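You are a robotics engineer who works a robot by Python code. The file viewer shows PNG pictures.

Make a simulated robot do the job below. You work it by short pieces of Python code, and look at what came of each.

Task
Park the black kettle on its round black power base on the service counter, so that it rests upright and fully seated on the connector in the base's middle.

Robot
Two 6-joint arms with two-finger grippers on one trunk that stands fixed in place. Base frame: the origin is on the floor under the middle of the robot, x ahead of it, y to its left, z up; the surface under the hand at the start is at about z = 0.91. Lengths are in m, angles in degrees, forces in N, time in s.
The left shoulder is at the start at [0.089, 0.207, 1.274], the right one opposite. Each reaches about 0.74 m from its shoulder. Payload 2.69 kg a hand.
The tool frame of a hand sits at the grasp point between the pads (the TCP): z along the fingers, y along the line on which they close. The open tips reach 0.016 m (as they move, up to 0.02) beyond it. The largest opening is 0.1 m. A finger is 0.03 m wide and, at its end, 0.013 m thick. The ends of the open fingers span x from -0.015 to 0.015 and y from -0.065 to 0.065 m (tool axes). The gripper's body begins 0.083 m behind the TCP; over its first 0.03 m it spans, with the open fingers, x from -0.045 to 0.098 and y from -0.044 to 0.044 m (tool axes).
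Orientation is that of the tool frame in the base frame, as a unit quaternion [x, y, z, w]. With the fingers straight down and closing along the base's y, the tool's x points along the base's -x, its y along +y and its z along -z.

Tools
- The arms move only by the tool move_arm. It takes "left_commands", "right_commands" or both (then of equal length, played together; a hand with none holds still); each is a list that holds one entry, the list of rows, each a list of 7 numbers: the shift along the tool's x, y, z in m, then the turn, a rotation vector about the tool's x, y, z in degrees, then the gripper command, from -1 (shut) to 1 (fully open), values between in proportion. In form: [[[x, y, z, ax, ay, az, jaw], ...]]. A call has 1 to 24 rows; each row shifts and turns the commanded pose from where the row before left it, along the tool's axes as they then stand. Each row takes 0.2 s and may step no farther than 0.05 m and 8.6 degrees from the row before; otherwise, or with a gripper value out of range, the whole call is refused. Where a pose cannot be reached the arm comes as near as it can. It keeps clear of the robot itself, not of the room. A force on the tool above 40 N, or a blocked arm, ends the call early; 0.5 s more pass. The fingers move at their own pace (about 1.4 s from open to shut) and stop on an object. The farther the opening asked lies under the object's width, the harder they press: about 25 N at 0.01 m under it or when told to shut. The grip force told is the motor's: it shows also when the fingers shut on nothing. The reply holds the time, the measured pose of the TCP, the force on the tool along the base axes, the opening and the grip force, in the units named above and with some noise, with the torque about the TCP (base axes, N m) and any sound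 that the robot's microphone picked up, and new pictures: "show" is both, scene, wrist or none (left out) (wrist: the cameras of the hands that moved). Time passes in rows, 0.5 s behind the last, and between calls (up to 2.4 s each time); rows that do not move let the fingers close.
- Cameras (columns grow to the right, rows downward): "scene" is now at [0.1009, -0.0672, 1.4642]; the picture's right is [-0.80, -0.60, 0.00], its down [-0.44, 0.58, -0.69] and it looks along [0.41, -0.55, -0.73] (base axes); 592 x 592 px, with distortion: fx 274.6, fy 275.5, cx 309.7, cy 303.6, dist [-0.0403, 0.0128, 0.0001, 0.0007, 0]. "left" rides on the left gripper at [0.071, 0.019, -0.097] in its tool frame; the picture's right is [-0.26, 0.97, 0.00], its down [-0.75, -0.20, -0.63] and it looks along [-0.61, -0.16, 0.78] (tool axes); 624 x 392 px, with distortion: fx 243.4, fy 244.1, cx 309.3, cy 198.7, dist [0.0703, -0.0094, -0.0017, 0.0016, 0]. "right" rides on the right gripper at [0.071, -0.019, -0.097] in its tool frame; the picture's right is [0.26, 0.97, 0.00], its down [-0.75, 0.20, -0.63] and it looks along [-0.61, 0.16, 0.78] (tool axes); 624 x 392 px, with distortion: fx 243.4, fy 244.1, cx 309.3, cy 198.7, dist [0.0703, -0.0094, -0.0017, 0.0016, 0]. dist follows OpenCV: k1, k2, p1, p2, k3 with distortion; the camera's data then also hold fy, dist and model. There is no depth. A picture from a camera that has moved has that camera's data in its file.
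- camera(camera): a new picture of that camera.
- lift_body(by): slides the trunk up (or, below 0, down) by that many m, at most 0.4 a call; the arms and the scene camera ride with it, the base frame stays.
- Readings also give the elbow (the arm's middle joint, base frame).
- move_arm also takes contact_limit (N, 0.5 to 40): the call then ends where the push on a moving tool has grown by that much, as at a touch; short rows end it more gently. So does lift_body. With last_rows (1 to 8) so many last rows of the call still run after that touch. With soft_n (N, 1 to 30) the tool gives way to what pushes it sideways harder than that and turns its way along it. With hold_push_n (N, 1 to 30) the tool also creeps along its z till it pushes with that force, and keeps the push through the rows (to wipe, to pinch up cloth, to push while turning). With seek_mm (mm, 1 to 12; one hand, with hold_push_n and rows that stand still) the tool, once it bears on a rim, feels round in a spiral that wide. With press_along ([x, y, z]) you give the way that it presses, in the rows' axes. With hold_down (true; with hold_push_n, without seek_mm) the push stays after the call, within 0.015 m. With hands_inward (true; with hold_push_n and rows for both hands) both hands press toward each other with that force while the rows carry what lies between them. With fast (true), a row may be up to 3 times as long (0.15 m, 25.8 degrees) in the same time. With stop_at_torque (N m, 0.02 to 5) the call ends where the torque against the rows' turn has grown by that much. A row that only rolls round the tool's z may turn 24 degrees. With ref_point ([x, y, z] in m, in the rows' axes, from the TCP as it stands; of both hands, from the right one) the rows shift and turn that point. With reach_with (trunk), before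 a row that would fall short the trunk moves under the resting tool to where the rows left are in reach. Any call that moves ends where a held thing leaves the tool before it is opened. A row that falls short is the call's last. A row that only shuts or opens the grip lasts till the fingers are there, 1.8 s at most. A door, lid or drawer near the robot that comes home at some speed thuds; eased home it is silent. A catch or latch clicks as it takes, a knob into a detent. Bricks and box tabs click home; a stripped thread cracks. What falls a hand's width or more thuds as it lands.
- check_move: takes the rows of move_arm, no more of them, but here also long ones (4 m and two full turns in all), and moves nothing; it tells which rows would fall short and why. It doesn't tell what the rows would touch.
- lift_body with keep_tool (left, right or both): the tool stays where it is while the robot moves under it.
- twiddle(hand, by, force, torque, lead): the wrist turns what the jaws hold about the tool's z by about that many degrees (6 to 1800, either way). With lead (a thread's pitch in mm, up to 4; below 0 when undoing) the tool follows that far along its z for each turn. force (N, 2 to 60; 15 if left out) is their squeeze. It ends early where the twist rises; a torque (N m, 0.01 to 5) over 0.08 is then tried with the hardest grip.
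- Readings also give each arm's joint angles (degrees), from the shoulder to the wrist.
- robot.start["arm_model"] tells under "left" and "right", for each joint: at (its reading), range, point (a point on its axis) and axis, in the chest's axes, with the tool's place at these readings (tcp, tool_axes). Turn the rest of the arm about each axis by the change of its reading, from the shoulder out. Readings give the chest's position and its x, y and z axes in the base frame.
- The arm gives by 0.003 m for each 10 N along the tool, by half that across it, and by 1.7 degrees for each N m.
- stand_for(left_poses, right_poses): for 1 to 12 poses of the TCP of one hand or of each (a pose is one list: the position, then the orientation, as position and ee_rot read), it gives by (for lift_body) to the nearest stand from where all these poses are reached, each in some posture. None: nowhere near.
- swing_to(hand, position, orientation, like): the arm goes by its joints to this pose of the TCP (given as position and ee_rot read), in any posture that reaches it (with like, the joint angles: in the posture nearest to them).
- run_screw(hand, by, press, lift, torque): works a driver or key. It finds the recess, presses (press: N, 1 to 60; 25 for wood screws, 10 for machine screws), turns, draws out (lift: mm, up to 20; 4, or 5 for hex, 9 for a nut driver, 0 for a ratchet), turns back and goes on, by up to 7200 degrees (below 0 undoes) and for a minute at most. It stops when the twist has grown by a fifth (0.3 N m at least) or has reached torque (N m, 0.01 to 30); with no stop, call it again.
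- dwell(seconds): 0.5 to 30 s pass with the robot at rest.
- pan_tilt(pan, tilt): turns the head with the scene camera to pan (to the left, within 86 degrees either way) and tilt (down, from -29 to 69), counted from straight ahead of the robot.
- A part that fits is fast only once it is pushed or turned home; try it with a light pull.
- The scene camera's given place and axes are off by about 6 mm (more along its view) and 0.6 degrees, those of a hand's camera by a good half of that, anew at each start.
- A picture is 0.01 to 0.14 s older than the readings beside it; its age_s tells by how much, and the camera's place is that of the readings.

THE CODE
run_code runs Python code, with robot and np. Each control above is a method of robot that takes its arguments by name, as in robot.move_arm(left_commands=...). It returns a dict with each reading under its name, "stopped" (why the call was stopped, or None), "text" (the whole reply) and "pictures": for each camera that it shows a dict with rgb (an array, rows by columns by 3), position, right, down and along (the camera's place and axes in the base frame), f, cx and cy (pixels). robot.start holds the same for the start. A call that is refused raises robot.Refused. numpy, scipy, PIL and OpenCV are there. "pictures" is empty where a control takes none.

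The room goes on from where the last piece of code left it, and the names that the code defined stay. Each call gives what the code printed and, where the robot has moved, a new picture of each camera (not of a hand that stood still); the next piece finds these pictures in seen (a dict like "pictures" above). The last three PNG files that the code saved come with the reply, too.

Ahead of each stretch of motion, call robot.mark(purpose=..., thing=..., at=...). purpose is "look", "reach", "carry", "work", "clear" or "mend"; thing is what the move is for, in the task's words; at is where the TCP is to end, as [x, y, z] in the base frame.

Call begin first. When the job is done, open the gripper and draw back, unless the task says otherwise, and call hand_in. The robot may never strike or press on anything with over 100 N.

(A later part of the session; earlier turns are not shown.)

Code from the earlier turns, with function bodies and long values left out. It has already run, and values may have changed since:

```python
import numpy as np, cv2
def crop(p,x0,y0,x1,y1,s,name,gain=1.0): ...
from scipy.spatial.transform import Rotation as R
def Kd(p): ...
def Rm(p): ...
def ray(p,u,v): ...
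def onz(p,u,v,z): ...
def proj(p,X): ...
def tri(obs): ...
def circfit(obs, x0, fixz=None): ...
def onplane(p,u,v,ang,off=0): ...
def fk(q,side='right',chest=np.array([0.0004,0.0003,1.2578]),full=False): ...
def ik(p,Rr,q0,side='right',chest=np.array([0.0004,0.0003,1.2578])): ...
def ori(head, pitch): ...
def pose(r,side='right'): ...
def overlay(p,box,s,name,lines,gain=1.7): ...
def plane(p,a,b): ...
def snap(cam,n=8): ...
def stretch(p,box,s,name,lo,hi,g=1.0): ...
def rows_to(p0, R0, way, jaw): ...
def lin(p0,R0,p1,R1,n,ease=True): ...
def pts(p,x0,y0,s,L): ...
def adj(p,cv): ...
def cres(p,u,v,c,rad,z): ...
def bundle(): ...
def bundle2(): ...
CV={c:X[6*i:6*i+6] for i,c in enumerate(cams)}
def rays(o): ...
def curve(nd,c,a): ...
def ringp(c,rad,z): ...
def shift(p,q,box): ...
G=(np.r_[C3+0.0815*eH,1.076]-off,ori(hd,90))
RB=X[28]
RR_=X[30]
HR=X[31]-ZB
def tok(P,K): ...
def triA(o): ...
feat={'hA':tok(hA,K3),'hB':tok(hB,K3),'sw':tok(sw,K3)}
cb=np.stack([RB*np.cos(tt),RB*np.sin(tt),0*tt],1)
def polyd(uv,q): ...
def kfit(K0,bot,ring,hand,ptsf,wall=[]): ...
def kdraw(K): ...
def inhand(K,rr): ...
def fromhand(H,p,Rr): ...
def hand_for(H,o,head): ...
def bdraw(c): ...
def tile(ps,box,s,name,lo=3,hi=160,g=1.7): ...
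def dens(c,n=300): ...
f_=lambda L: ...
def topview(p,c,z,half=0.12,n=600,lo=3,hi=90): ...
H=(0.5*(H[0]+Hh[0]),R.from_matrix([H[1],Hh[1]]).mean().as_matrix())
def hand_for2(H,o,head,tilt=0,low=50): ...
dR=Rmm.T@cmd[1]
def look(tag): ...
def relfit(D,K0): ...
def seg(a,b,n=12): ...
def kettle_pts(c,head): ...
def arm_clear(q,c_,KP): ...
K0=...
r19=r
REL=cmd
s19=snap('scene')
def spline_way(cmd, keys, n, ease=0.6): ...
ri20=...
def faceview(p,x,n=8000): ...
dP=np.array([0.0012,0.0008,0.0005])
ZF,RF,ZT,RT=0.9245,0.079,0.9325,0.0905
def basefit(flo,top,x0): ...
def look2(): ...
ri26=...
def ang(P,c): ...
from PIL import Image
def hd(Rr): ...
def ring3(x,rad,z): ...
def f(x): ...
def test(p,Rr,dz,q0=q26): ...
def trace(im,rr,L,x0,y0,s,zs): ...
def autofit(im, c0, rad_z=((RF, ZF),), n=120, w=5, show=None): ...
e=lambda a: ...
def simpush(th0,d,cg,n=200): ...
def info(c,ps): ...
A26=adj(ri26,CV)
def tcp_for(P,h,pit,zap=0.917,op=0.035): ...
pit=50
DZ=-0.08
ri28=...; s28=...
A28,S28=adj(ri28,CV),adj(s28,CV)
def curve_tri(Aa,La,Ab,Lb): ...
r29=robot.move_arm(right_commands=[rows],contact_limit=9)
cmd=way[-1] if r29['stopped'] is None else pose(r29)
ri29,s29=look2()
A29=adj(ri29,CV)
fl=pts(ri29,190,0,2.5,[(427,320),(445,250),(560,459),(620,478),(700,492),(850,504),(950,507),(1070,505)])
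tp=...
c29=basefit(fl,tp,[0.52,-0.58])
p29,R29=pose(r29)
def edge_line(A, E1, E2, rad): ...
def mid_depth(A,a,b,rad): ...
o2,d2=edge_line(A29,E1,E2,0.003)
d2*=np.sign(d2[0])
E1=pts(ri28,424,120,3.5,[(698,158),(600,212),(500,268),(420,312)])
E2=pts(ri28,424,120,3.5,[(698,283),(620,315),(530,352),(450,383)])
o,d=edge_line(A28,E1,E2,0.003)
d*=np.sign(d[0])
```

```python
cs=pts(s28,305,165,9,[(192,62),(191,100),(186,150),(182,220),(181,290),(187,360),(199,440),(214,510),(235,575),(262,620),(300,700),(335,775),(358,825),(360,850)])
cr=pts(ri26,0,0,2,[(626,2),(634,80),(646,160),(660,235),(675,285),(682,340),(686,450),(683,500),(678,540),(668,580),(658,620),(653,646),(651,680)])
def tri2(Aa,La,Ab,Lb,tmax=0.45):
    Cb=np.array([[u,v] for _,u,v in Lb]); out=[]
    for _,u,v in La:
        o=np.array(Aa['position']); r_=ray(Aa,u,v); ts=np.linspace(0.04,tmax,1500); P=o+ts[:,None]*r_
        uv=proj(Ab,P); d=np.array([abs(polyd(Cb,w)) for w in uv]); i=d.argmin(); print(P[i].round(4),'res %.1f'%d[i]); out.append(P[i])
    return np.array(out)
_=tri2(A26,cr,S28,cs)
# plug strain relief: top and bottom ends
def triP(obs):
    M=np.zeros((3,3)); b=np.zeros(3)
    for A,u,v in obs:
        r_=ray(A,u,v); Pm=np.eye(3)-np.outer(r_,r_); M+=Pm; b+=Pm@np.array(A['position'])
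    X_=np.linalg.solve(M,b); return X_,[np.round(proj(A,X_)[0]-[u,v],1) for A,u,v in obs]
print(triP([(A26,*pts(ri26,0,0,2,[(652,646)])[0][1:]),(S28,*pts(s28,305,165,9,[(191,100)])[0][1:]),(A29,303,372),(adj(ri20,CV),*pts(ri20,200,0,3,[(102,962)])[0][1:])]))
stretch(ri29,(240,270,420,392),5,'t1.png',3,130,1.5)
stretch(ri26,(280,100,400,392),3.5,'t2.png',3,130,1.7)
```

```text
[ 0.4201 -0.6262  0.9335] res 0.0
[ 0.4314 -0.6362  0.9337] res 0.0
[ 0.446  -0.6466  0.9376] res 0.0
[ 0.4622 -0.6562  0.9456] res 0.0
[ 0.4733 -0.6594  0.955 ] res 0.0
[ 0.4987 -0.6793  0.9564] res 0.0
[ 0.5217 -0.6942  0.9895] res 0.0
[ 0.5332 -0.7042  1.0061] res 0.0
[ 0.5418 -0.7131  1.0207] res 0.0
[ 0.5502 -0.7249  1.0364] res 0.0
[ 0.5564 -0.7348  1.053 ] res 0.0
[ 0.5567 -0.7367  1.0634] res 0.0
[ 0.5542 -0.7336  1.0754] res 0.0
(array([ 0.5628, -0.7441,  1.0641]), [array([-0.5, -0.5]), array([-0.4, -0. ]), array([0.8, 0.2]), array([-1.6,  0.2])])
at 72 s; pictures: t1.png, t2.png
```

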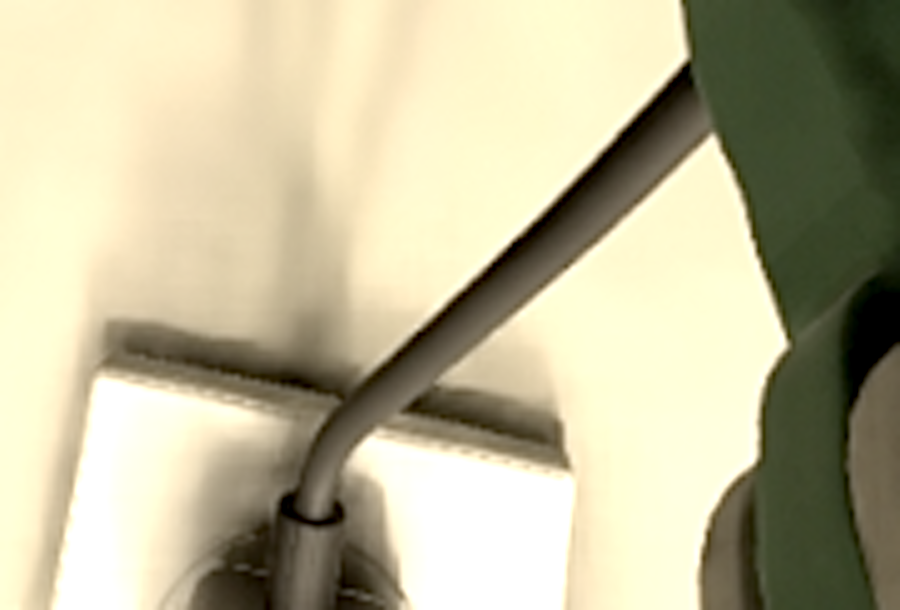

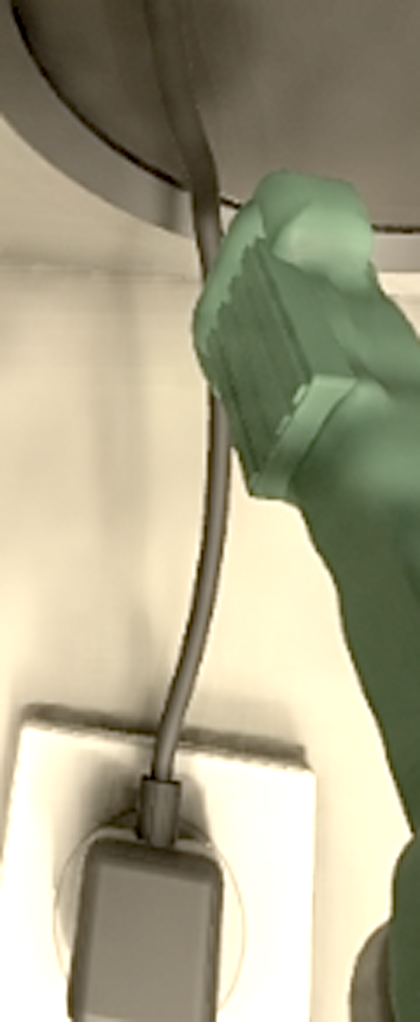

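```python
PL=np.array([0.563,-0.744,1.064])
T2=cmd[0]+[0.027,0.004,0]
q,er,m,j,cl=test(T2,ori(-60,pit),DZ); print(q.round(0),er,cl.round(3))
way=lin(*cmd,T2,ori(-60,pit),5); rows=rows_to(*cmd,way,-0.3)
c=robot.check_move(right_commands=[rows]); print(c['text'],T2)
robot.mark(purpose='mend',thing='power base',at=[float(v) for v in T2])
r30=robot.move_arm(right_commands=[rows],contact_limit=7); print(r30['text'])
cmd=way[-1] if r30['stopped'] is None else pose(r30)
ri30,s30=snap('right'),snap('scene'); ri30['cam'],s30['cam']='right','scene'
stretch(ri30,(290,0,624,392),3,'t1.png',3,100,1.7); print(autofit(ri30,[0.55,-0.58]))
```

```text
[  40.   62.    0.   36. -151.   60. -151.] 7.002384741617075e-11 [0.027 0.031 0.054 0.103 0.194 0.112]
every row is in reach [ 0.5131 -0.6687  0.9434]
time_s: 74.0
left_position: [0.5227, -0.0596, 1.0444]
left_ee_rot: [0.0, 1.0, -0.001, 0.0]
left_force: [-0.2, -0.1, 0.3]
left_torque: [-0.02, -0.02, -0.01]
left_grip_width: 0.0998
left_gripper_force: 0.1
left_joint angles: [86.1, -5.8, 0.0, 36.6, -164.2, 115.2, -149.3]
left_elbow: [0.3553, 0.0935, 1.176]
right_position: [0.5126, -0.6697, 0.9451]
right_ee_rot: [0.47, 0.814, -0.171, 0.294]
right_force: [-0.8, -0.7, 2.4]
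right_torque: [0.03, -0.07, 0.03]
right_grip_width: 0.0346
right_gripper_force: 0.2
right_joint angles: [39.9, 62.4, 0.0, 35.5, -151.2, 60.4, -151.1]
right_elbow: [0.2339, -0.4478, 1.1174]
right joints allow a turn about the tool's z of: [320.0, -20.0]
trunk travel left (down, up): [-0.738, 0.202]
chest position: [-0.0001, 0.0005, 1.1798]
chest axes: [[1.0, 0.0, 0.0005], [0.0, 1.0, -0.0003], [-0.0005, 0.0003, 1.0]]
head pan, tilt: [-52.9, 46.7]
(array([ 0.555, -0.579]), np.float32(49.79579))
at 74 s; pictures: scene, right, t1.png
```

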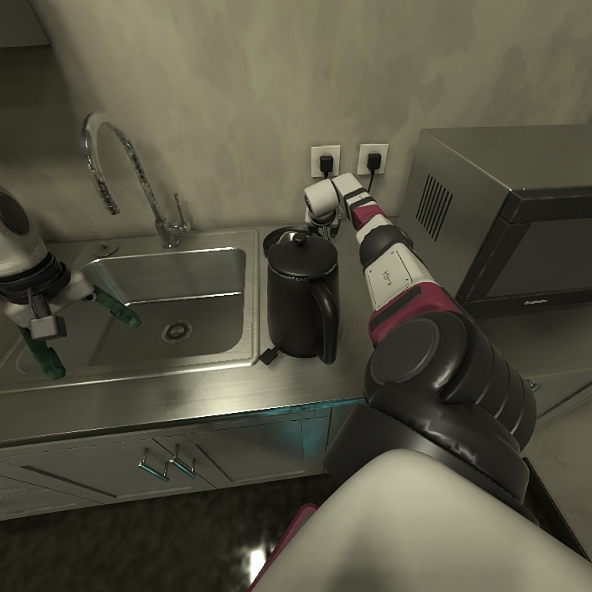

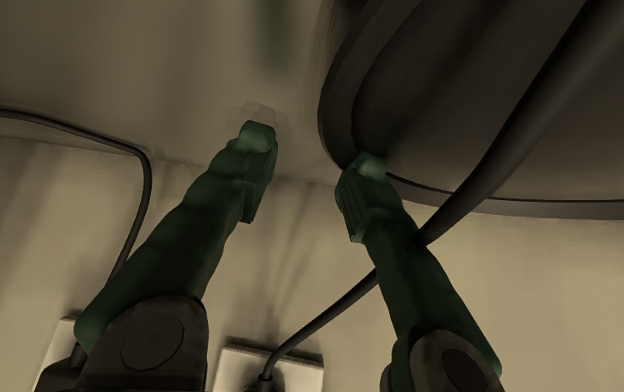

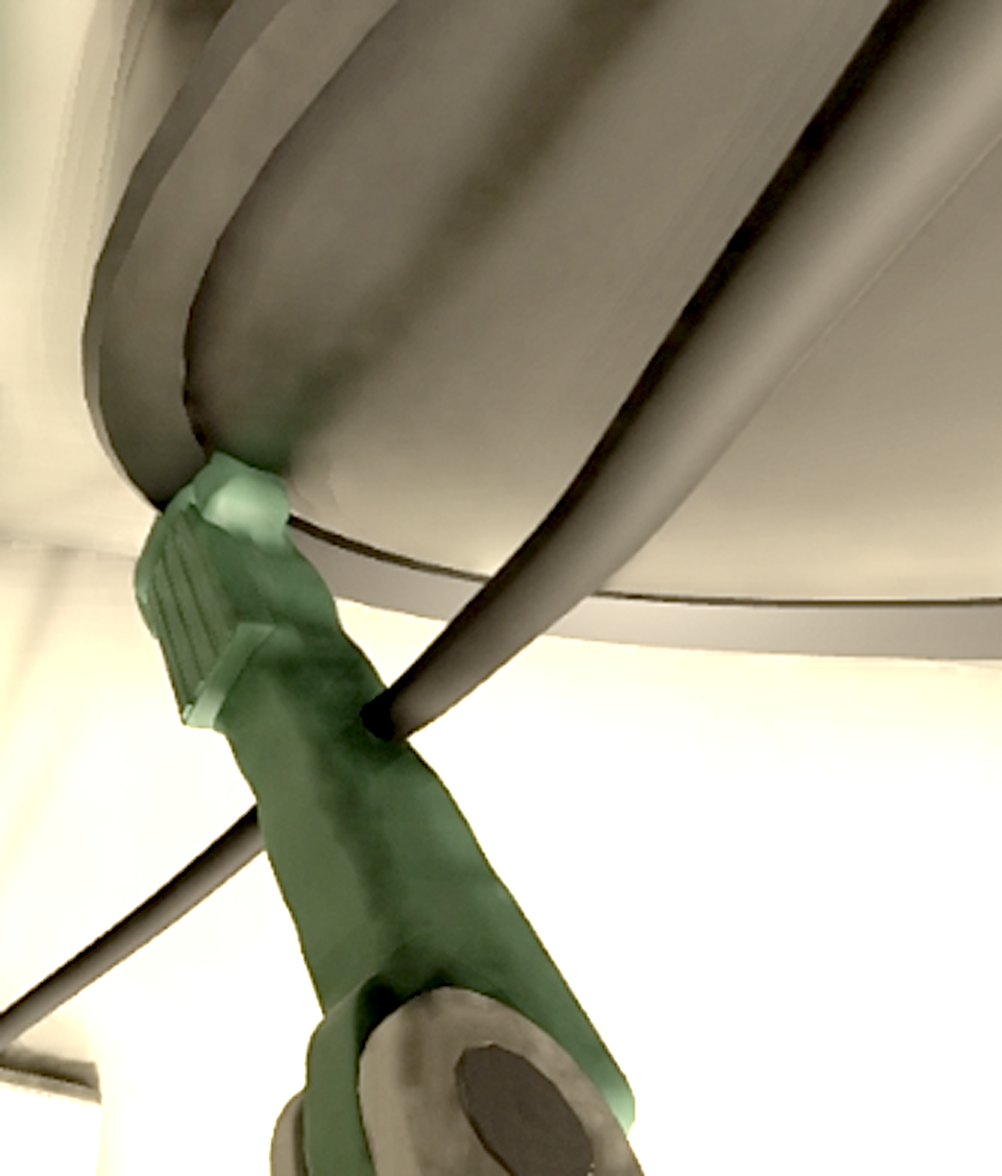

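```python
keys=[(np.array([0.498,-0.680,0.950]),ori(-61,51)),(np.array([0.466,-0.665,0.982]),ori(-59,56)),(np.array([0.435,-0.585,1.035]),ori(-54,64))]
way=spline_way(cmd,keys,10)
q=np.array(r30['right_joint angles'])
for P,Rr in way:
    q,er,m,j,cl=test(P,Rr,DZ,q); print(P.round(3),'e%.2f m%.0f j%d'%(er,m,j+1),cl.round(3))
rows=rows_to(*cmd,way,-0.3); c=robot.check_move(right_commands=[rows]); print(c['text'])
```

```text
[ 0.505 -0.676  0.946] e0.00 m14 j5 [0.031 0.036 0.06  0.11  0.198 0.116]
[ 0.494 -0.68   0.952] e0.00 m17 j5 [0.042 0.048 0.069 0.113 0.199 0.116]
[ 0.481 -0.676  0.964] e0.00 m21 j7 [0.059 0.065 0.079 0.111 0.193 0.112]
[ 0.469 -0.667  0.978] e0.00 m21 j7 [0.074 0.081 0.089 0.11  0.185 0.107]
[ 0.459 -0.657  0.991] e0.00 m22 j7 [0.081 0.094 0.095 0.109 0.177 0.099]
[ 0.45  -0.643  1.004] e0.00 m24 j7 [0.088 0.105 0.099 0.107 0.165 0.091]
[ 0.443 -0.627  1.015] e0.00 m26 j7 [0.094 0.113 0.101 0.103 0.151 0.077]
[ 0.439 -0.61   1.024] e0.00 m28 j7 [0.099 0.118 0.101 0.096 0.137 0.064]
[ 0.436 -0.596  1.031] e0.00 m27 j6 [0.101 0.12  0.1   0.088 0.124 0.055]
[ 0.435 -0.585  1.035] e0.00 m25 j6 [0.101 0.121 0.099 0.083 0.114 0.045]
every row is in reach
at 74 s; pictures: scene
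```

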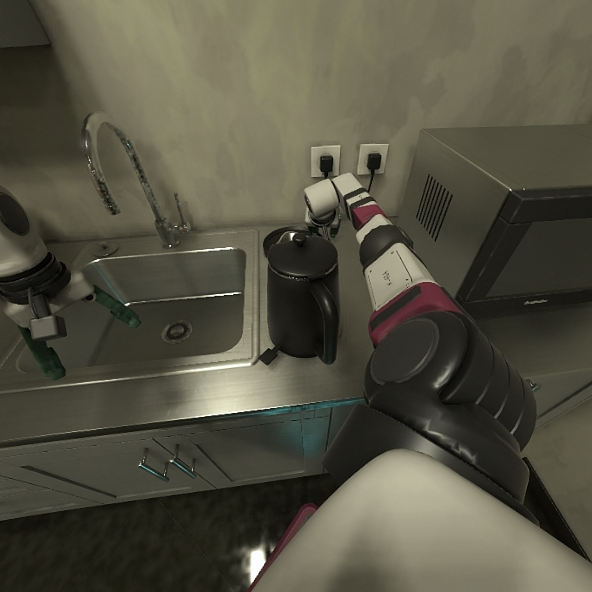

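```python
robot.mark(purpose='clear',thing='power base',at=[0.435,-0.585,1.035])
r31=robot.move_arm(right_commands=[rows]); cmd=way[-1]; print(r31['stopped'],r31['right_position'],r31['right_force'])
ri31,s31=snap('right'),snap('scene'); ri31['cam'],s31['cam']='right','scene'
stretch(ri31,(250,0,624,300),3,'t1.png',3,110,1.7); c31=autofit(ri31,[0.555,-0.579]); print(c31)
```

```text
None [0.435, -0.5871, 1.0349] [-0.7, 0.4, 0.2]
(array([ 0.5485, -0.579 ]), np.float32(57.02052))
at 76 s; pictures: scene, right, t1.png
```

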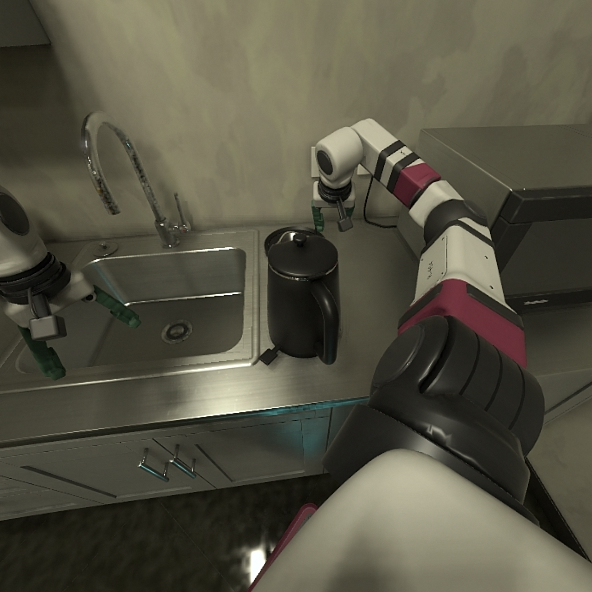

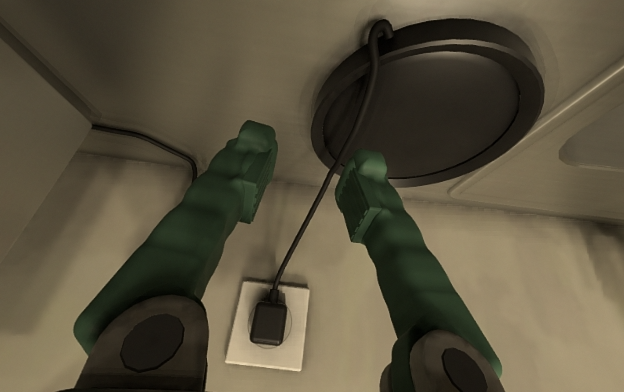

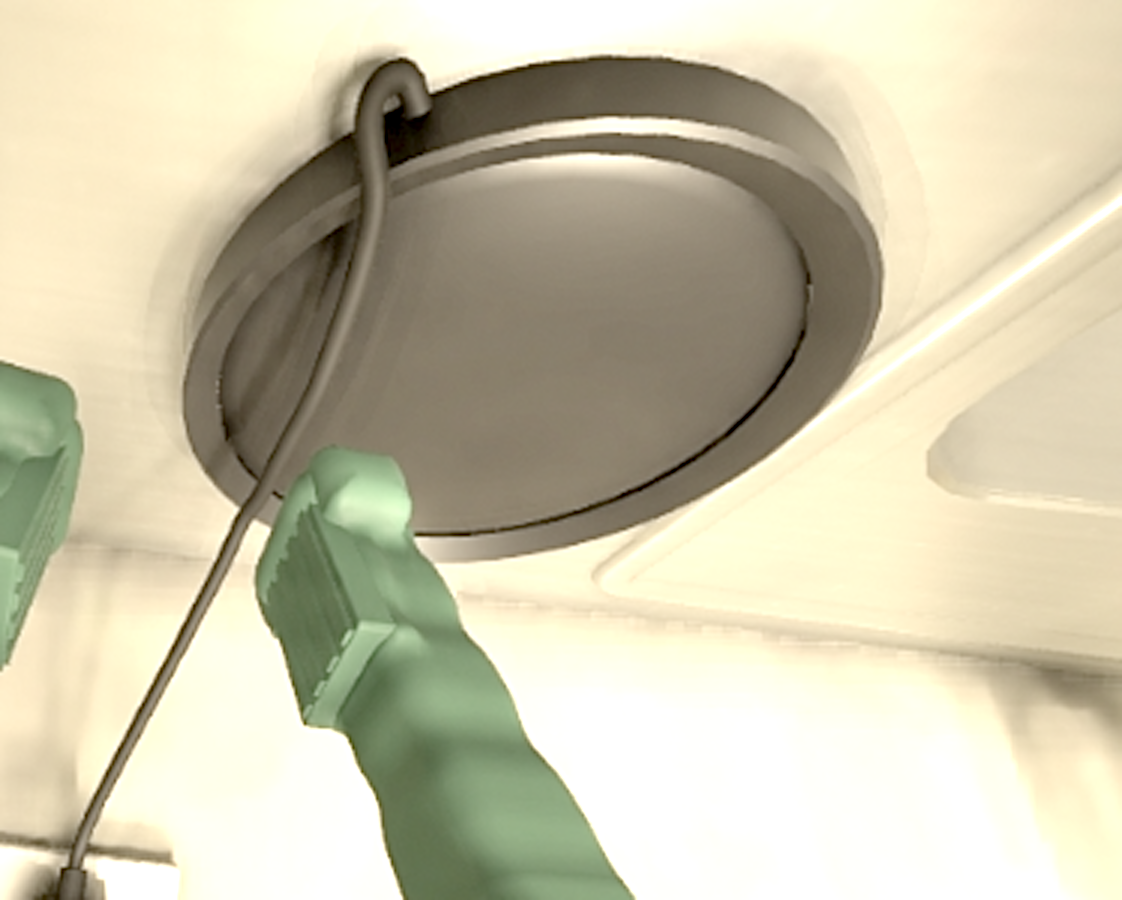

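```python
A31=adj(ri31,CV); c31=c31[0]
_,u,v=pts(ri31,250,0,3,[(419,108)])[0]
for z in(0.916,0.919,0.922):
    P=onz(A31,u,v,z); w=P[:2]-c31; print('exit',P.round(4),np.linalg.norm(w).round(4),np.degrees(np.arctan2(w[1],w[0])).round(1))
robot.mark(purpose='reach',thing='black kettle',at=[0.435,-0.585,1.235])
r32=robot.lift_body(by=0.2); print(r32['text'])
cmd=(cmd[0]+[0,0,0.2],cmd[1])
ri32,s32,l32=look('32')
```

```text
exit [ 0.4621 -0.5582  0.916 ] 0.0889 166.4
exit [ 0.4603 -0.5574  0.919 ] 0.0908 166.3
exit [ 0.4586 -0.5567  0.922 ] 0.0926 166.1
time_s: 79.5
left_position: [0.5238, -0.06, 1.2425]
left_ee_rot: [0.0, 1.0, 0.0, -0.001]
left_force: [0.2, -0.6, 0.4]
left_torque: [-0.01, 0.04, -0.01]
left_grip_width: 0.0998
left_gripper_force: 0.0
left_joint angles: [86.2, -5.7, 0.0, 36.5, -164.1, 115.3, -149.4]
left_elbow: [0.3545, 0.0956, 1.3705]
right_position: [0.4356, -0.5872, 1.2332]
right_ee_rot: [0.443, 0.868, -0.104, 0.2]
right_force: [0.3, 0.4, 0.1]
right_torque: [0.0, 0.0, -0.04]
right_grip_width: 0.0346
right_gripper_force: 0.1
right_joint angles: [23.7, 82.2, 0.0, 71.2, -120.6, 89.3, -141.3]
right_elbow: [0.1533, -0.4901, 1.3627]
trunk travel left (down, up): [-0.938, 0.002]
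chest position: [-0.0003, -0.0011, 1.3787]
chest axes: [[1.0, 0.0, -0.0005], [0.0, 1.0, 0.0004], [0.0005, -0.0004, 1.0]]
head pan, tilt: [-52.9, 46.7]
at 79 s; pictures: scene, right, left, a.png, b.png, c.png
```

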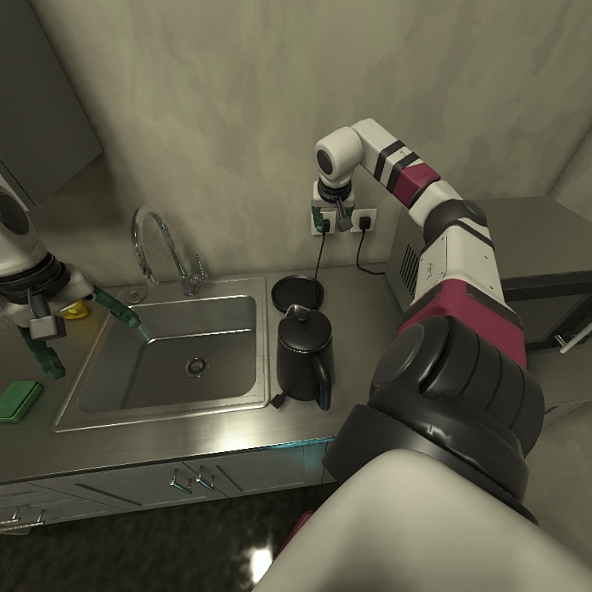

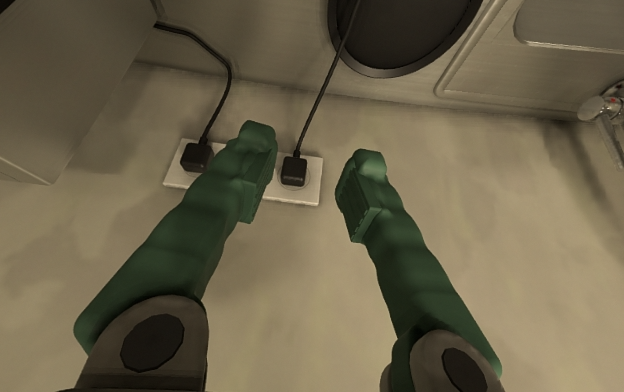

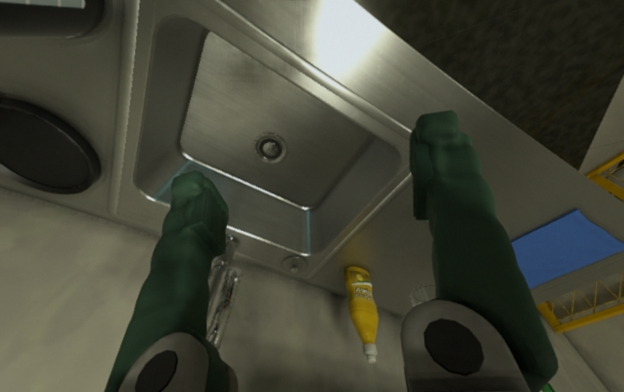

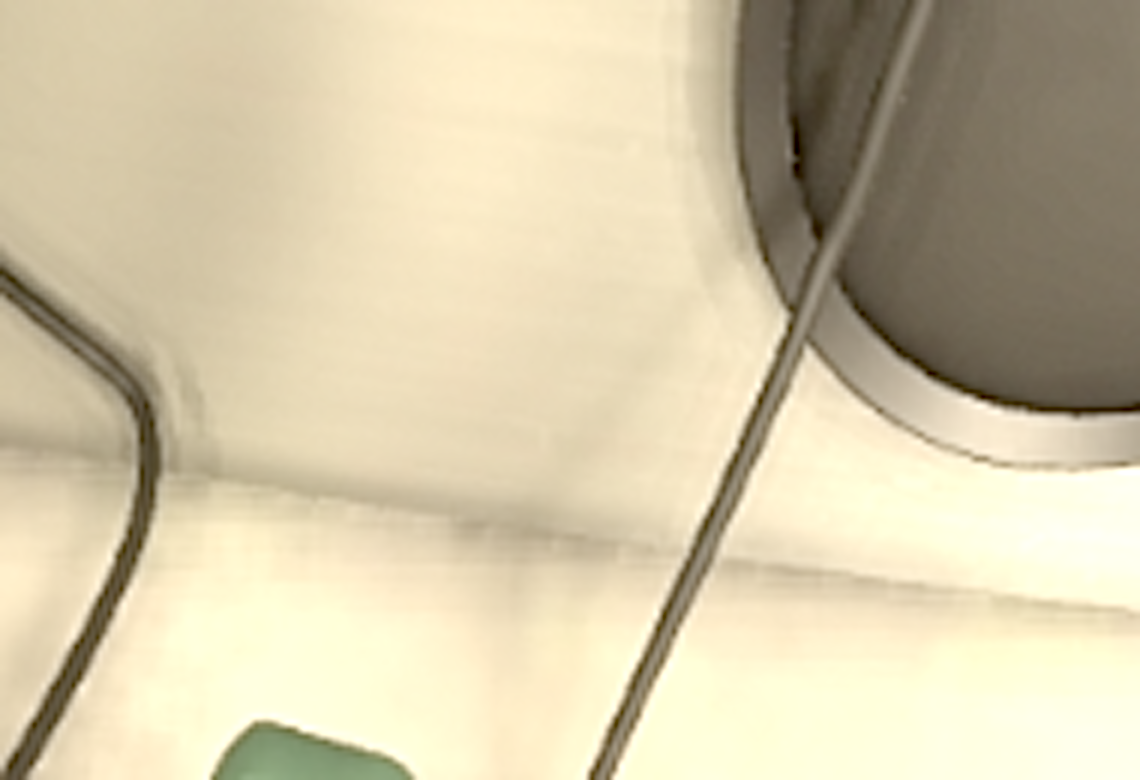

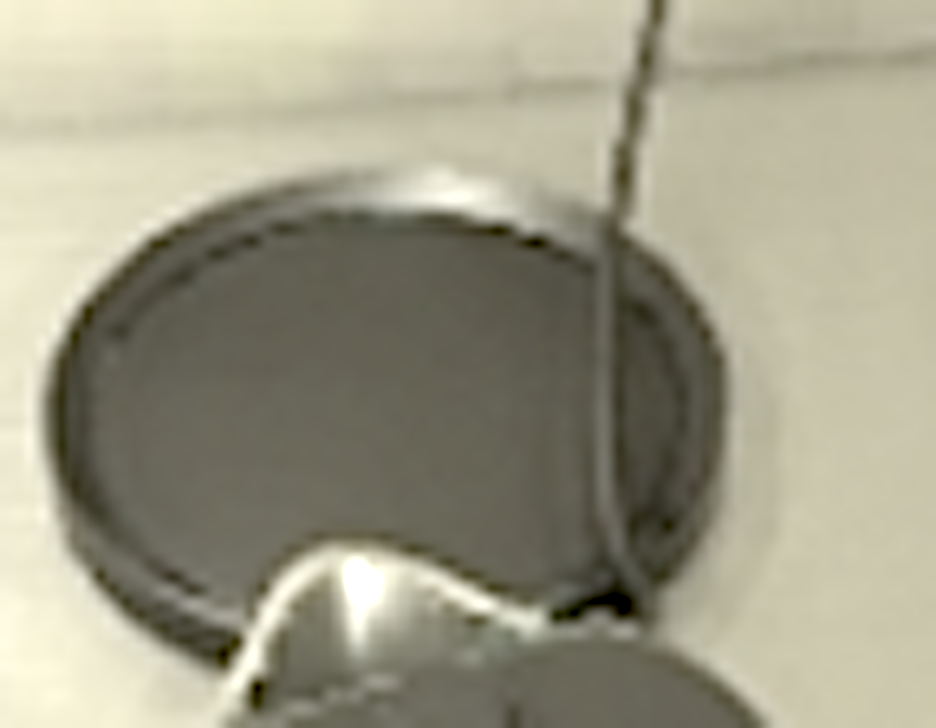

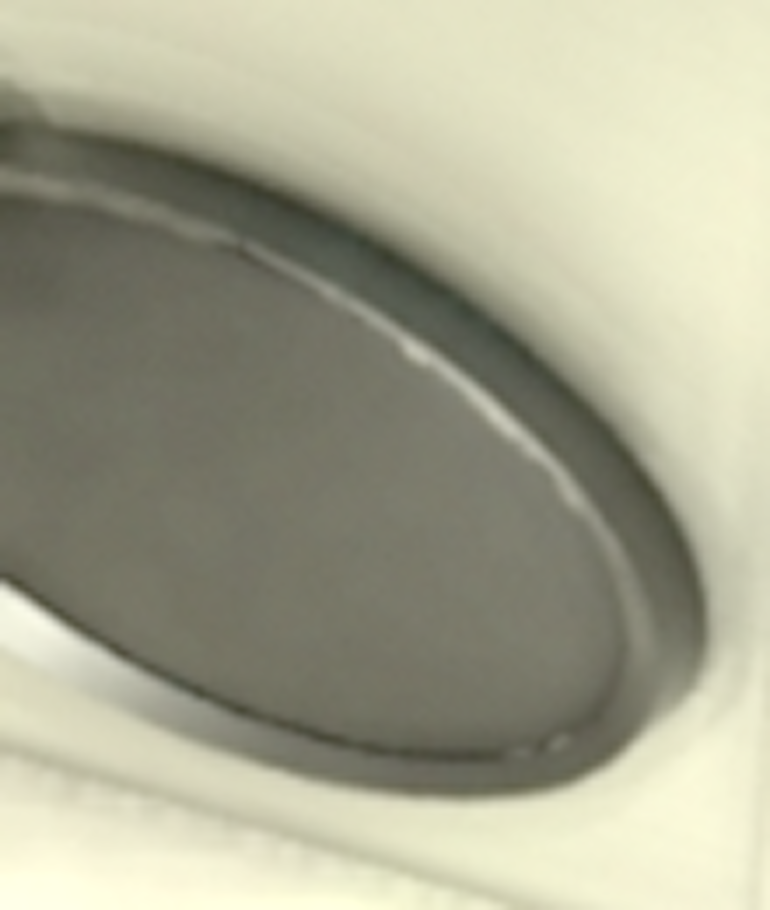

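```python
S32,A32=adj(s32,CV),adj(ri32,CV)
cr31=pts(ri31,250,0,3,[(385,75),(370,110),(372,160),(374,205),(362,260),(345,320),(320,380),(290,440),(262,490),(240,525),(200,610),(150,705),(100,805),(78,850)])
cs32=pts(s32,268,262,13,[(657,0),(640,90),(622,190),(610,260),(607,350),(606,450),(610,520),(625,565),(645,600),(655,625)])
c32=pts(ri32,205,0,6,[(922,0),(890,100),(852,200),(815,290),(770,400),(715,530),(660,650),(602,775)])
for nm,(Aa,La,Ab,Lb) in {'31/s32':(A31,cr31,S32,cs32),'31/32':(A31,cr31[4:],A32,c32)}.items():
    print(nm); Cb=np.array([[u,v] for _,u,v in Lb])
    for _,u,v in La:
        o=np.array(Aa['position']); r_=ray(Aa,u,v); ts=np.linspace(0.1,0.35,800); P=o+ts[:,None]*r_; P=P[P[:,2]>0.915]
        d=np.array([abs(polyd(Cb,w)) for w in proj(Ab,P)]); i=d.argmin(); w=P[i,:2]-c31
        print(P[i].round(4),'res %.1f r %.3f th %.0f'%(d[i],np.linalg.norm(w),np.degrees(np.arctan2(w[1],w[0]))%360))
print(s19['position'],s32['position'], autofit(ri32,c31))
K19=None
for k in ['K19','KC','Kp','K0','K','K18']:
    if k in globals() and globals()[k] is not None: print(k,globals()[k])
Kpark=fromhand(H,*pose(r19)) if fromhand.__code__.co_argcount==3 else None
print(Kpark)
```

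```text
31/s32
[ 0.4461 -0.5583  0.9266] res 0.0 r 0.104 th 169
[ 0.4533 -0.5652  0.921 ] res 0.0 r 0.096 th 172
[ 0.4619 -0.569   0.9233] res 0.0 r 0.087 th 173
[ 0.4688 -0.572   0.9279] res 0.0 r 0.080 th 175
[ 0.4762 -0.5787  0.9335] res 0.0 r 0.072 th 180
[ 0.4822 -0.5863  0.9431] res 0.0 r 0.067 th 186
[ 0.4914 -0.5986  0.949 ] res 0.0 r 0.060 th 199
[ 0.5035 -0.6154  0.9534] res 0.0 r 0.058 th 219
[ 0.5161 -0.6337  0.9566] res 0.0 r 0.064 th 239
[ 0.5227 -0.6466  0.9618] res 0.0 r 0.072 th 249
[ 0.5323 -0.6687  0.9839] res 0.0 r 0.091 th 260
[ 0.5474 -0.7018  1.0091] res 0.0 r 0.123 th 269
[ 0.5638 -0.7386  1.0405] res 0.0 r 0.160 th 275
[ 0.5713 -0.7558  1.0562] res 0.0 r 0.178 th 277
31/32
[ 0.4896 -0.586   0.9152] res 0.8 r 0.059 th 187
[ 0.4917 -0.5918  0.9315] res 0.0 r 0.058 th 193
[ 0.497  -0.6021  0.9428] res 0.0 r 0.056 th 204
[ 0.5079 -0.6185  0.9491] res 0.0 r 0.057 th 224
[ 0.5192 -0.6361  0.9539] res 0.0 r 0.064 th 243
[ 0.5281 -0.651   0.9575] res 0.0 r 0.075 th 254
[ 0.5365 -0.6724  0.9812] res 0.0 r 0.094 th 263
[ 0.5483 -0.7027  1.0087] res 0.0 r 0.124 th 270
[ 0.5559 -0.7299  1.0425] res 0.0 r 0.151 th 273
[ 0.5588 -0.7416  1.0582] res 0.0 r 0.163 th 274
[ 0.1006 -0.0671  1.5844] [ 0.1013 -0.0676  1.5862] (array([ 0.548, -0.579]), np.float32(83.907715))
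K0 (array([ 0.3479, -0.3618,  0.9129]), array([[-0.8613, -0.5079, -0.0126],
       [ 0.5079, -0.8614,  0.0052],
       [-0.0135, -0.0019,  0.9999]]))
K (array([ 0.5234, -0.5794,  1.0087]), array([[-0.7059, -0.7083,  0.0031],
       [ 0.7083, -0.7059,  0.0079],
       [-0.0034,  0.0077,  1.    ]]))
(array([ 0.3444, -0.3623,  0.9085]), array([[-0.8645, -0.5026, -0.0013],
       [ 0.5026, -0.8645,  0.0006],
       [-0.0015, -0.0001,  1.    ]]))
at 79 s; pictures: none, as the robot has not moved
```

```python
overlay(S32,(255,290,355,420),8,'t1.png',kdraw(K0),gain=2.0)
overlay(adj(s19,CV),(255,290,355,420),8,'t2.png',kdraw(K0),gain=2.0)
G=hand_for2(H,[0.3470,-0.3618,0.912],-30.3); print(G[0],hd(G[1]),hd(REL[1]),REL[0],dR,dP)
print('faucet',onz(S32,190,290,0.915),'lever',onz(S32,277,402,0.925), feat)
```

```text
Traceback (most recent call last):
  File "code94", line 1, in <module>
    overlay(S32,(255,290,355,420),8,'t1.png',kdraw(K0),gain=2.0)
                                             ~~~~~^^^^
  File "code30", line 35, in kdraw
    def kdraw(K): return [(cb@K[1].T+K[0],(255,255,0)),(cr@K[1].T+K[0],(0,255,255)),(hc@K[1].T+K[0],(255,0,0))]
                                                        ~~^~~~~~~
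TypeError: unsupported operand type(s) for *: 'dict' and 'float'
at 79 s; pictures: none, as the robot has not moved
```

```python
import re
tt_=np.arctan2(cb[:,1],cb[:,0]); cr=np.stack([RR_*np.cos(tt_),RR_*np.sin(tt_),HR+0*tt_],1); print(RB,RR_,HR)
overlay(S32,(255,290,355,420),7,'t1.png',kdraw(K0),gain=2.0)
overlay(adj(s19,CV),(255,290,355,420),7,'t2.png',kdraw(K0),gain=2.0)
Image.fromarray(np.concatenate([np.array(Image.open('t1.png')),np.array(Image.open('t2.png'))],1)).save('t1.png')
G=hand_for2(H,[0.3470,-0.3618,0.912],-30.3); print(G[0],hd(G[1]),hd(REL[1]),REL[0],np.degrees(R.from_matrix(dR).as_rotvec()),dP)
print('faucet',onz(S32,190,290,0.915),'lever',onz(S32,277,402,0.925), feat)
for k in range(6,20):
    if 'r%d'%k in globals():
        r_=globals()['r%d'%k]; print(k,r_['right_position'],np.round(hd(pose(r_)[1]),1),r_['right_force'],r_['right_torque'],r_['right_grip_width'],r_['stopped'])
```

```text
0.07965173184767052 0.05929465575350786 0.18994573244874124
[ 0.2793 -0.3218  1.074 ] (np.float64(-31.165166175538978), np.float64(78.15766657811083)) (np.float64(-31.053345718100687), np.float64(77.92016362318485)) [ 0.2775 -0.3223  1.0708] [ 0.0107 -0.2375  0.1901] [0.0012 0.0008 0.0005]
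faucet [ 0.8674 -0.3656  0.915 ] lever [ 0.3446 -0.2479  0.925 ] {'hA': array([0.0595, 0.0131, 0.1982]), 'hB': array([ 0.0618, -0.0143,  0.2001]), 'sw': array([ 0.057 , -0.0979,  0.0169])}
6 [0.2641, -0.4469, 1.0765] [-29.7  89.6] [-0.1, 0.3, -0.4] [-0.04, -0.01, 0.01] 0.045 None
7 [0.2657, -0.4479, 1.0746] [-29.5  89.6] [-3.2, 0.1, 0.9] [-0.2, -0.16, -0.04] 0.0103 None
8 [0.2787, -0.4579, 1.1072] [-29.5  89.6] [-0.5, 0.2, -8.6] [0.11, 0.29, 0.02] 0.0101 None
9 [0.307, -0.4614, 1.1068] [-33.6  80.7] [0.2, 0.3, -9.3] [0.19, 0.35, 0.0] 0.0101 None
10 [0.4706, -0.521, 1.1055] [-44.9  77.5] [0.3, 0.7, -8.6] [0.26, 0.32, -0.02] 0.0101 None
11 [0.4694, -0.5207, 1.1708] [-45.3  77.6] [0.0, -0.2, -8.9] [0.34, 0.3, -0.03] 0.0101 None
12 [0.4887, -0.5515, 1.1134] [-45.2  77.6] [-0.4, -0.2, -7.2] [0.27, 0.28, 0.03] 0.0101 None
13 [0.4899, -0.5546, 1.0964] [-45.1  77.3] [2.0, 0.5, -3.2] [0.0, 0.18, 0.06] 0.0101 stopped in row 6 (right hand): the force on the tool changed by as much as was asked; the commanded pose now lies on the row's line, as far along as the tool got
14 [0.4849, -0.44, 1.1332] [-45.2  77.8] [0.5, -0.4, -9.7] [0.31, 0.34, 0.01] 0.0101 None
15 [0.4981, -0.5551, 1.1126] [-48.  77.] [-0.2, 0.0, -7.4] [0.33, 0.33, -0.05] 0.0101 None
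16 [0.5017, -0.5542, 1.0937] [-47.9  76.7] [0.4, 0.5, -5.5] [0.11, 0.24, 0.02] 0.0101 stopped in row 10 (right hand): the force on the tool changed by as much as was asked; the commanded pose now lies on the row's line, as far along as the tool got
17 [0.5016, -0.5546, 1.0939] [-47.9  76.7] [0.7, 0.6, -6.2] [0.14, 0.24, 0.06] 0.0101 None
18 [0.2783, -0.3207, 1.0738] [-31.4  77.4] [0.6, -0.4, -9.1] [0.2, 0.28, 0.03] 0.0101 stopped in row 6 (right hand): the force on the tool changed by as much as was asked; the commanded pose now lies on the row's line, as far along as the tool got
19 [0.2764, -0.3223, 1.0704] [-31.   78.1] [-0.5, 0.0, 0.1] [-0.01, 0.01, 0.0] 0.0503 None
at 79 s; pictures: t2.png, t1.png
```

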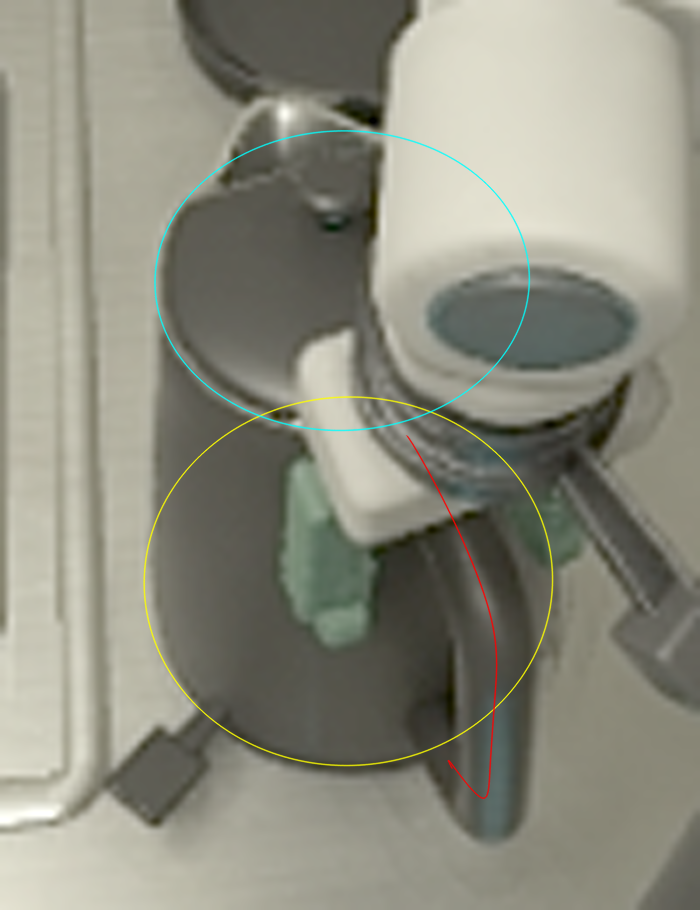

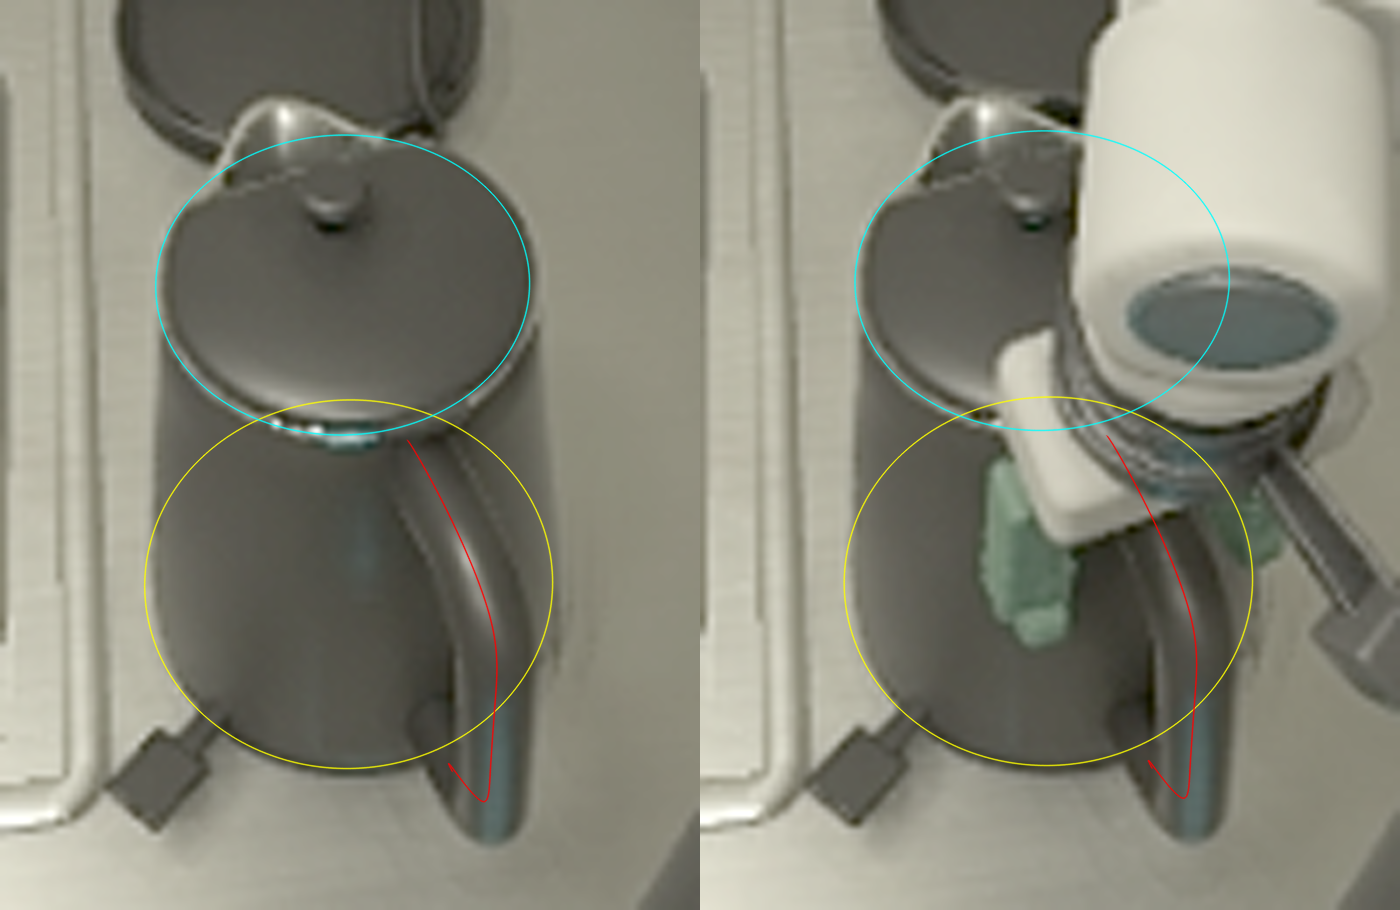

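```python
keys=[(np.array([0.355,-0.435,1.205]),ori(-43,80)),(np.array([0.293,-0.343,1.178]),ori(-35,86)),(np.array([0.273,-0.319,1.125]),ori(-31.5,82))]
way=spline_way(cmd,keys,13)
q=np.array(r32['right_joint angles'])
for P,Rr in way:
    q,er,m,j,cl=test(P,Rr,0.12,q); print(P.round(3),'e%.2f m%.0f j%d'%(er,m,j+1),cl.round(3))
rows=rows_to(*cmd,way,list(np.clip(np.linspace(-0.25,0.15,13),-1,0))); c=robot.check_move(right_commands=[rows]); print(c['text'])
if c['text'].startswith('every row'):
    robot.mark(purpose='reach',thing='black kettle',at=[float(v) for v in G[0]])
    r33=robot.move_arm(right_commands=[rows]); cmd=way[-1]; print(r33['stopped'],r33['right_position'],r33['right_force'],r33['right_grip_width'])
    ri33,s33=snap('right',4),snap('scene',4); ri33['cam'],s33['cam']='right','scene'
    overlay(adj(ri33,CV),(120,0,500,330),3,'t1.png',kdraw(K0),gain=2.0)
```

```text
[ 0.429 -0.573  1.233] e0.00 m24 j6 [0.254 0.262 0.26  0.193 0.18  0.165]
[ 0.421 -0.555  1.23 ] e0.00 m23 j6 [0.258 0.266 0.258 0.182 0.163 0.16 ]
[ 0.41  -0.533  1.226] e0.00 m22 j6 [0.264 0.27  0.255 0.168 0.142 0.155]
[ 0.397 -0.508  1.221] e0.00 m22 j6 [0.267 0.274 0.249 0.151 0.12  0.148]
[ 0.382 -0.481  1.216] e0.00 m22 j6 [0.271 0.276 0.241 0.132 0.097 0.141]
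[ 0.365 -0.452  1.209] e0.00 m23 j6 [0.274 0.277 0.233 0.115 0.073 0.136]
[ 0.347 -0.422  1.202] e0.00 m24 j6 [0.276 0.275 0.225 0.1   0.049 0.136]
[ 0.327 -0.391  1.196] e0.00 m23 j6 [0.275 0.268 0.219 0.09  0.03  0.141]
[ 0.308 -0.363  1.188] e0.00 m21 j6 [0.27  0.255 0.214 0.085 0.025 0.149]
[ 0.293 -0.343  1.178] e0.00 m18 j6 [0.263 0.239 0.207 0.081 0.028 0.15 ]
[ 0.283 -0.331  1.161] e0.00 m15 j4 [0.25  0.219 0.194 0.072 0.021 0.138]
[ 0.277 -0.323  1.141] e0.00 m12 j4 [0.235 0.199 0.178 0.063 0.008 0.12 ]
[ 0.273 -0.319  1.125] e0.00 m10 j4 [ 0.225  0.185  0.167  0.054 -0.008  0.105]
every row is in reach
None [0.273, -0.3221, 1.124] [-0.2, -0.1, 0.5] 0.0499
at 83 s; pictures: scene, right, t1.png
```

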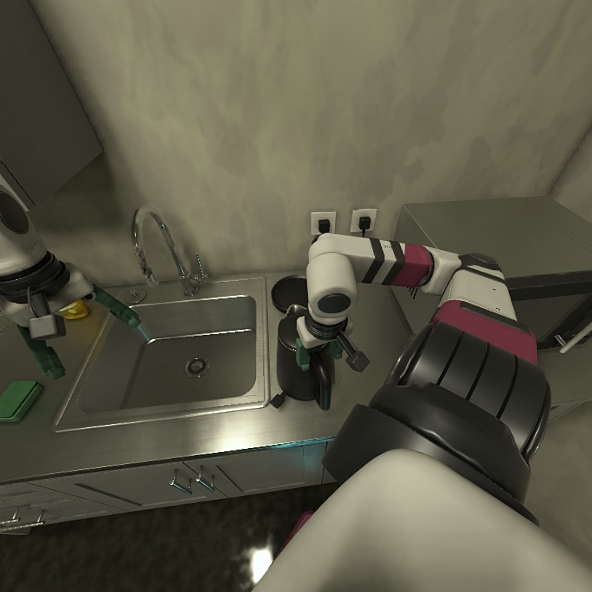

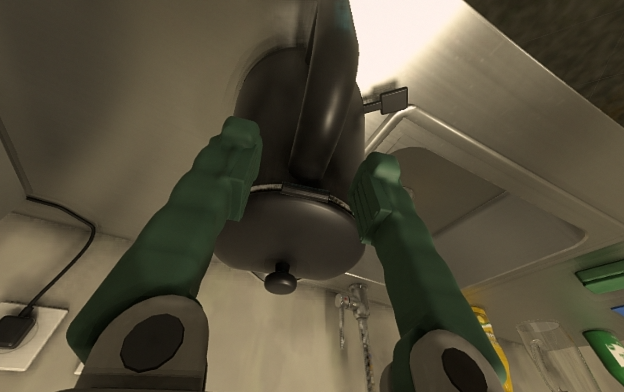

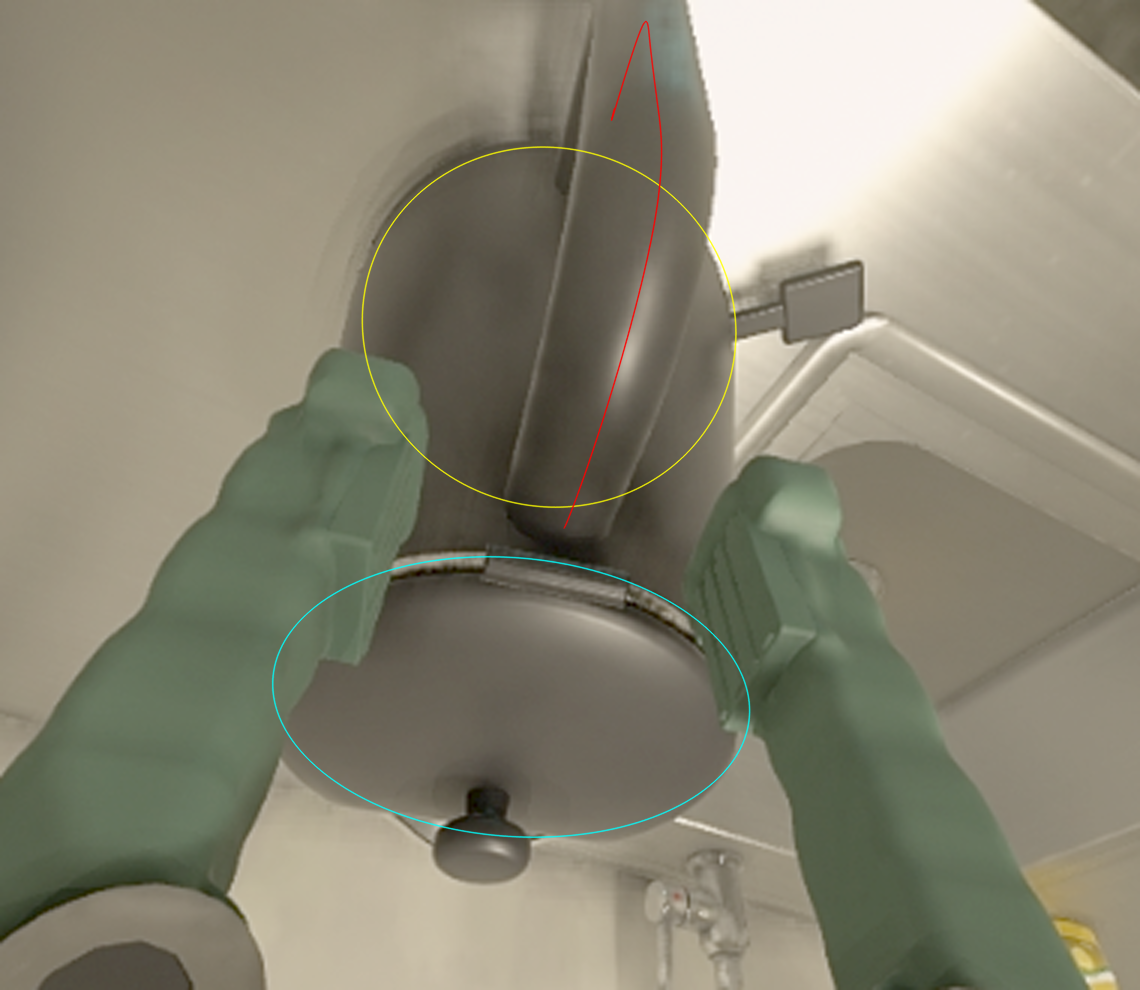

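```python
Gp=np.array([0.2785,-0.3213,1.074])+[0.0005,0.002,0.0008]; GR=G[1]@dR
way=lin(*cmd,Gp,GR,5); rows=rows_to(*cmd,way,[0,0,0,-0.1,-0.2])+[[0,0,0,0,0,0,-1.0]]
r34=robot.move_arm(right_commands=[rows]); cmd=way[-1]; print(r34['stopped'],r34['right_position'],np.round(hd(pose(r34)[1]),1),r34['right_force'],r34['right_torque'],r34['right_grip_width'],r34['right_gripper_force'])
ri34=snap('right',4); ri34['cam']='right'
overlay(adj(ri34,CV),(120,0,500,392),2.5,'t1.png',kdraw(K0),gain=2.0)
```

```text
None [0.2782, -0.3216, 1.0754] [-31.5  78.3] [-2.9, -0.2, 0.8] [0.26, 0.01, -0.05] 0.0109 25.0
at 86 s; pictures: scene, right, t1.png
```

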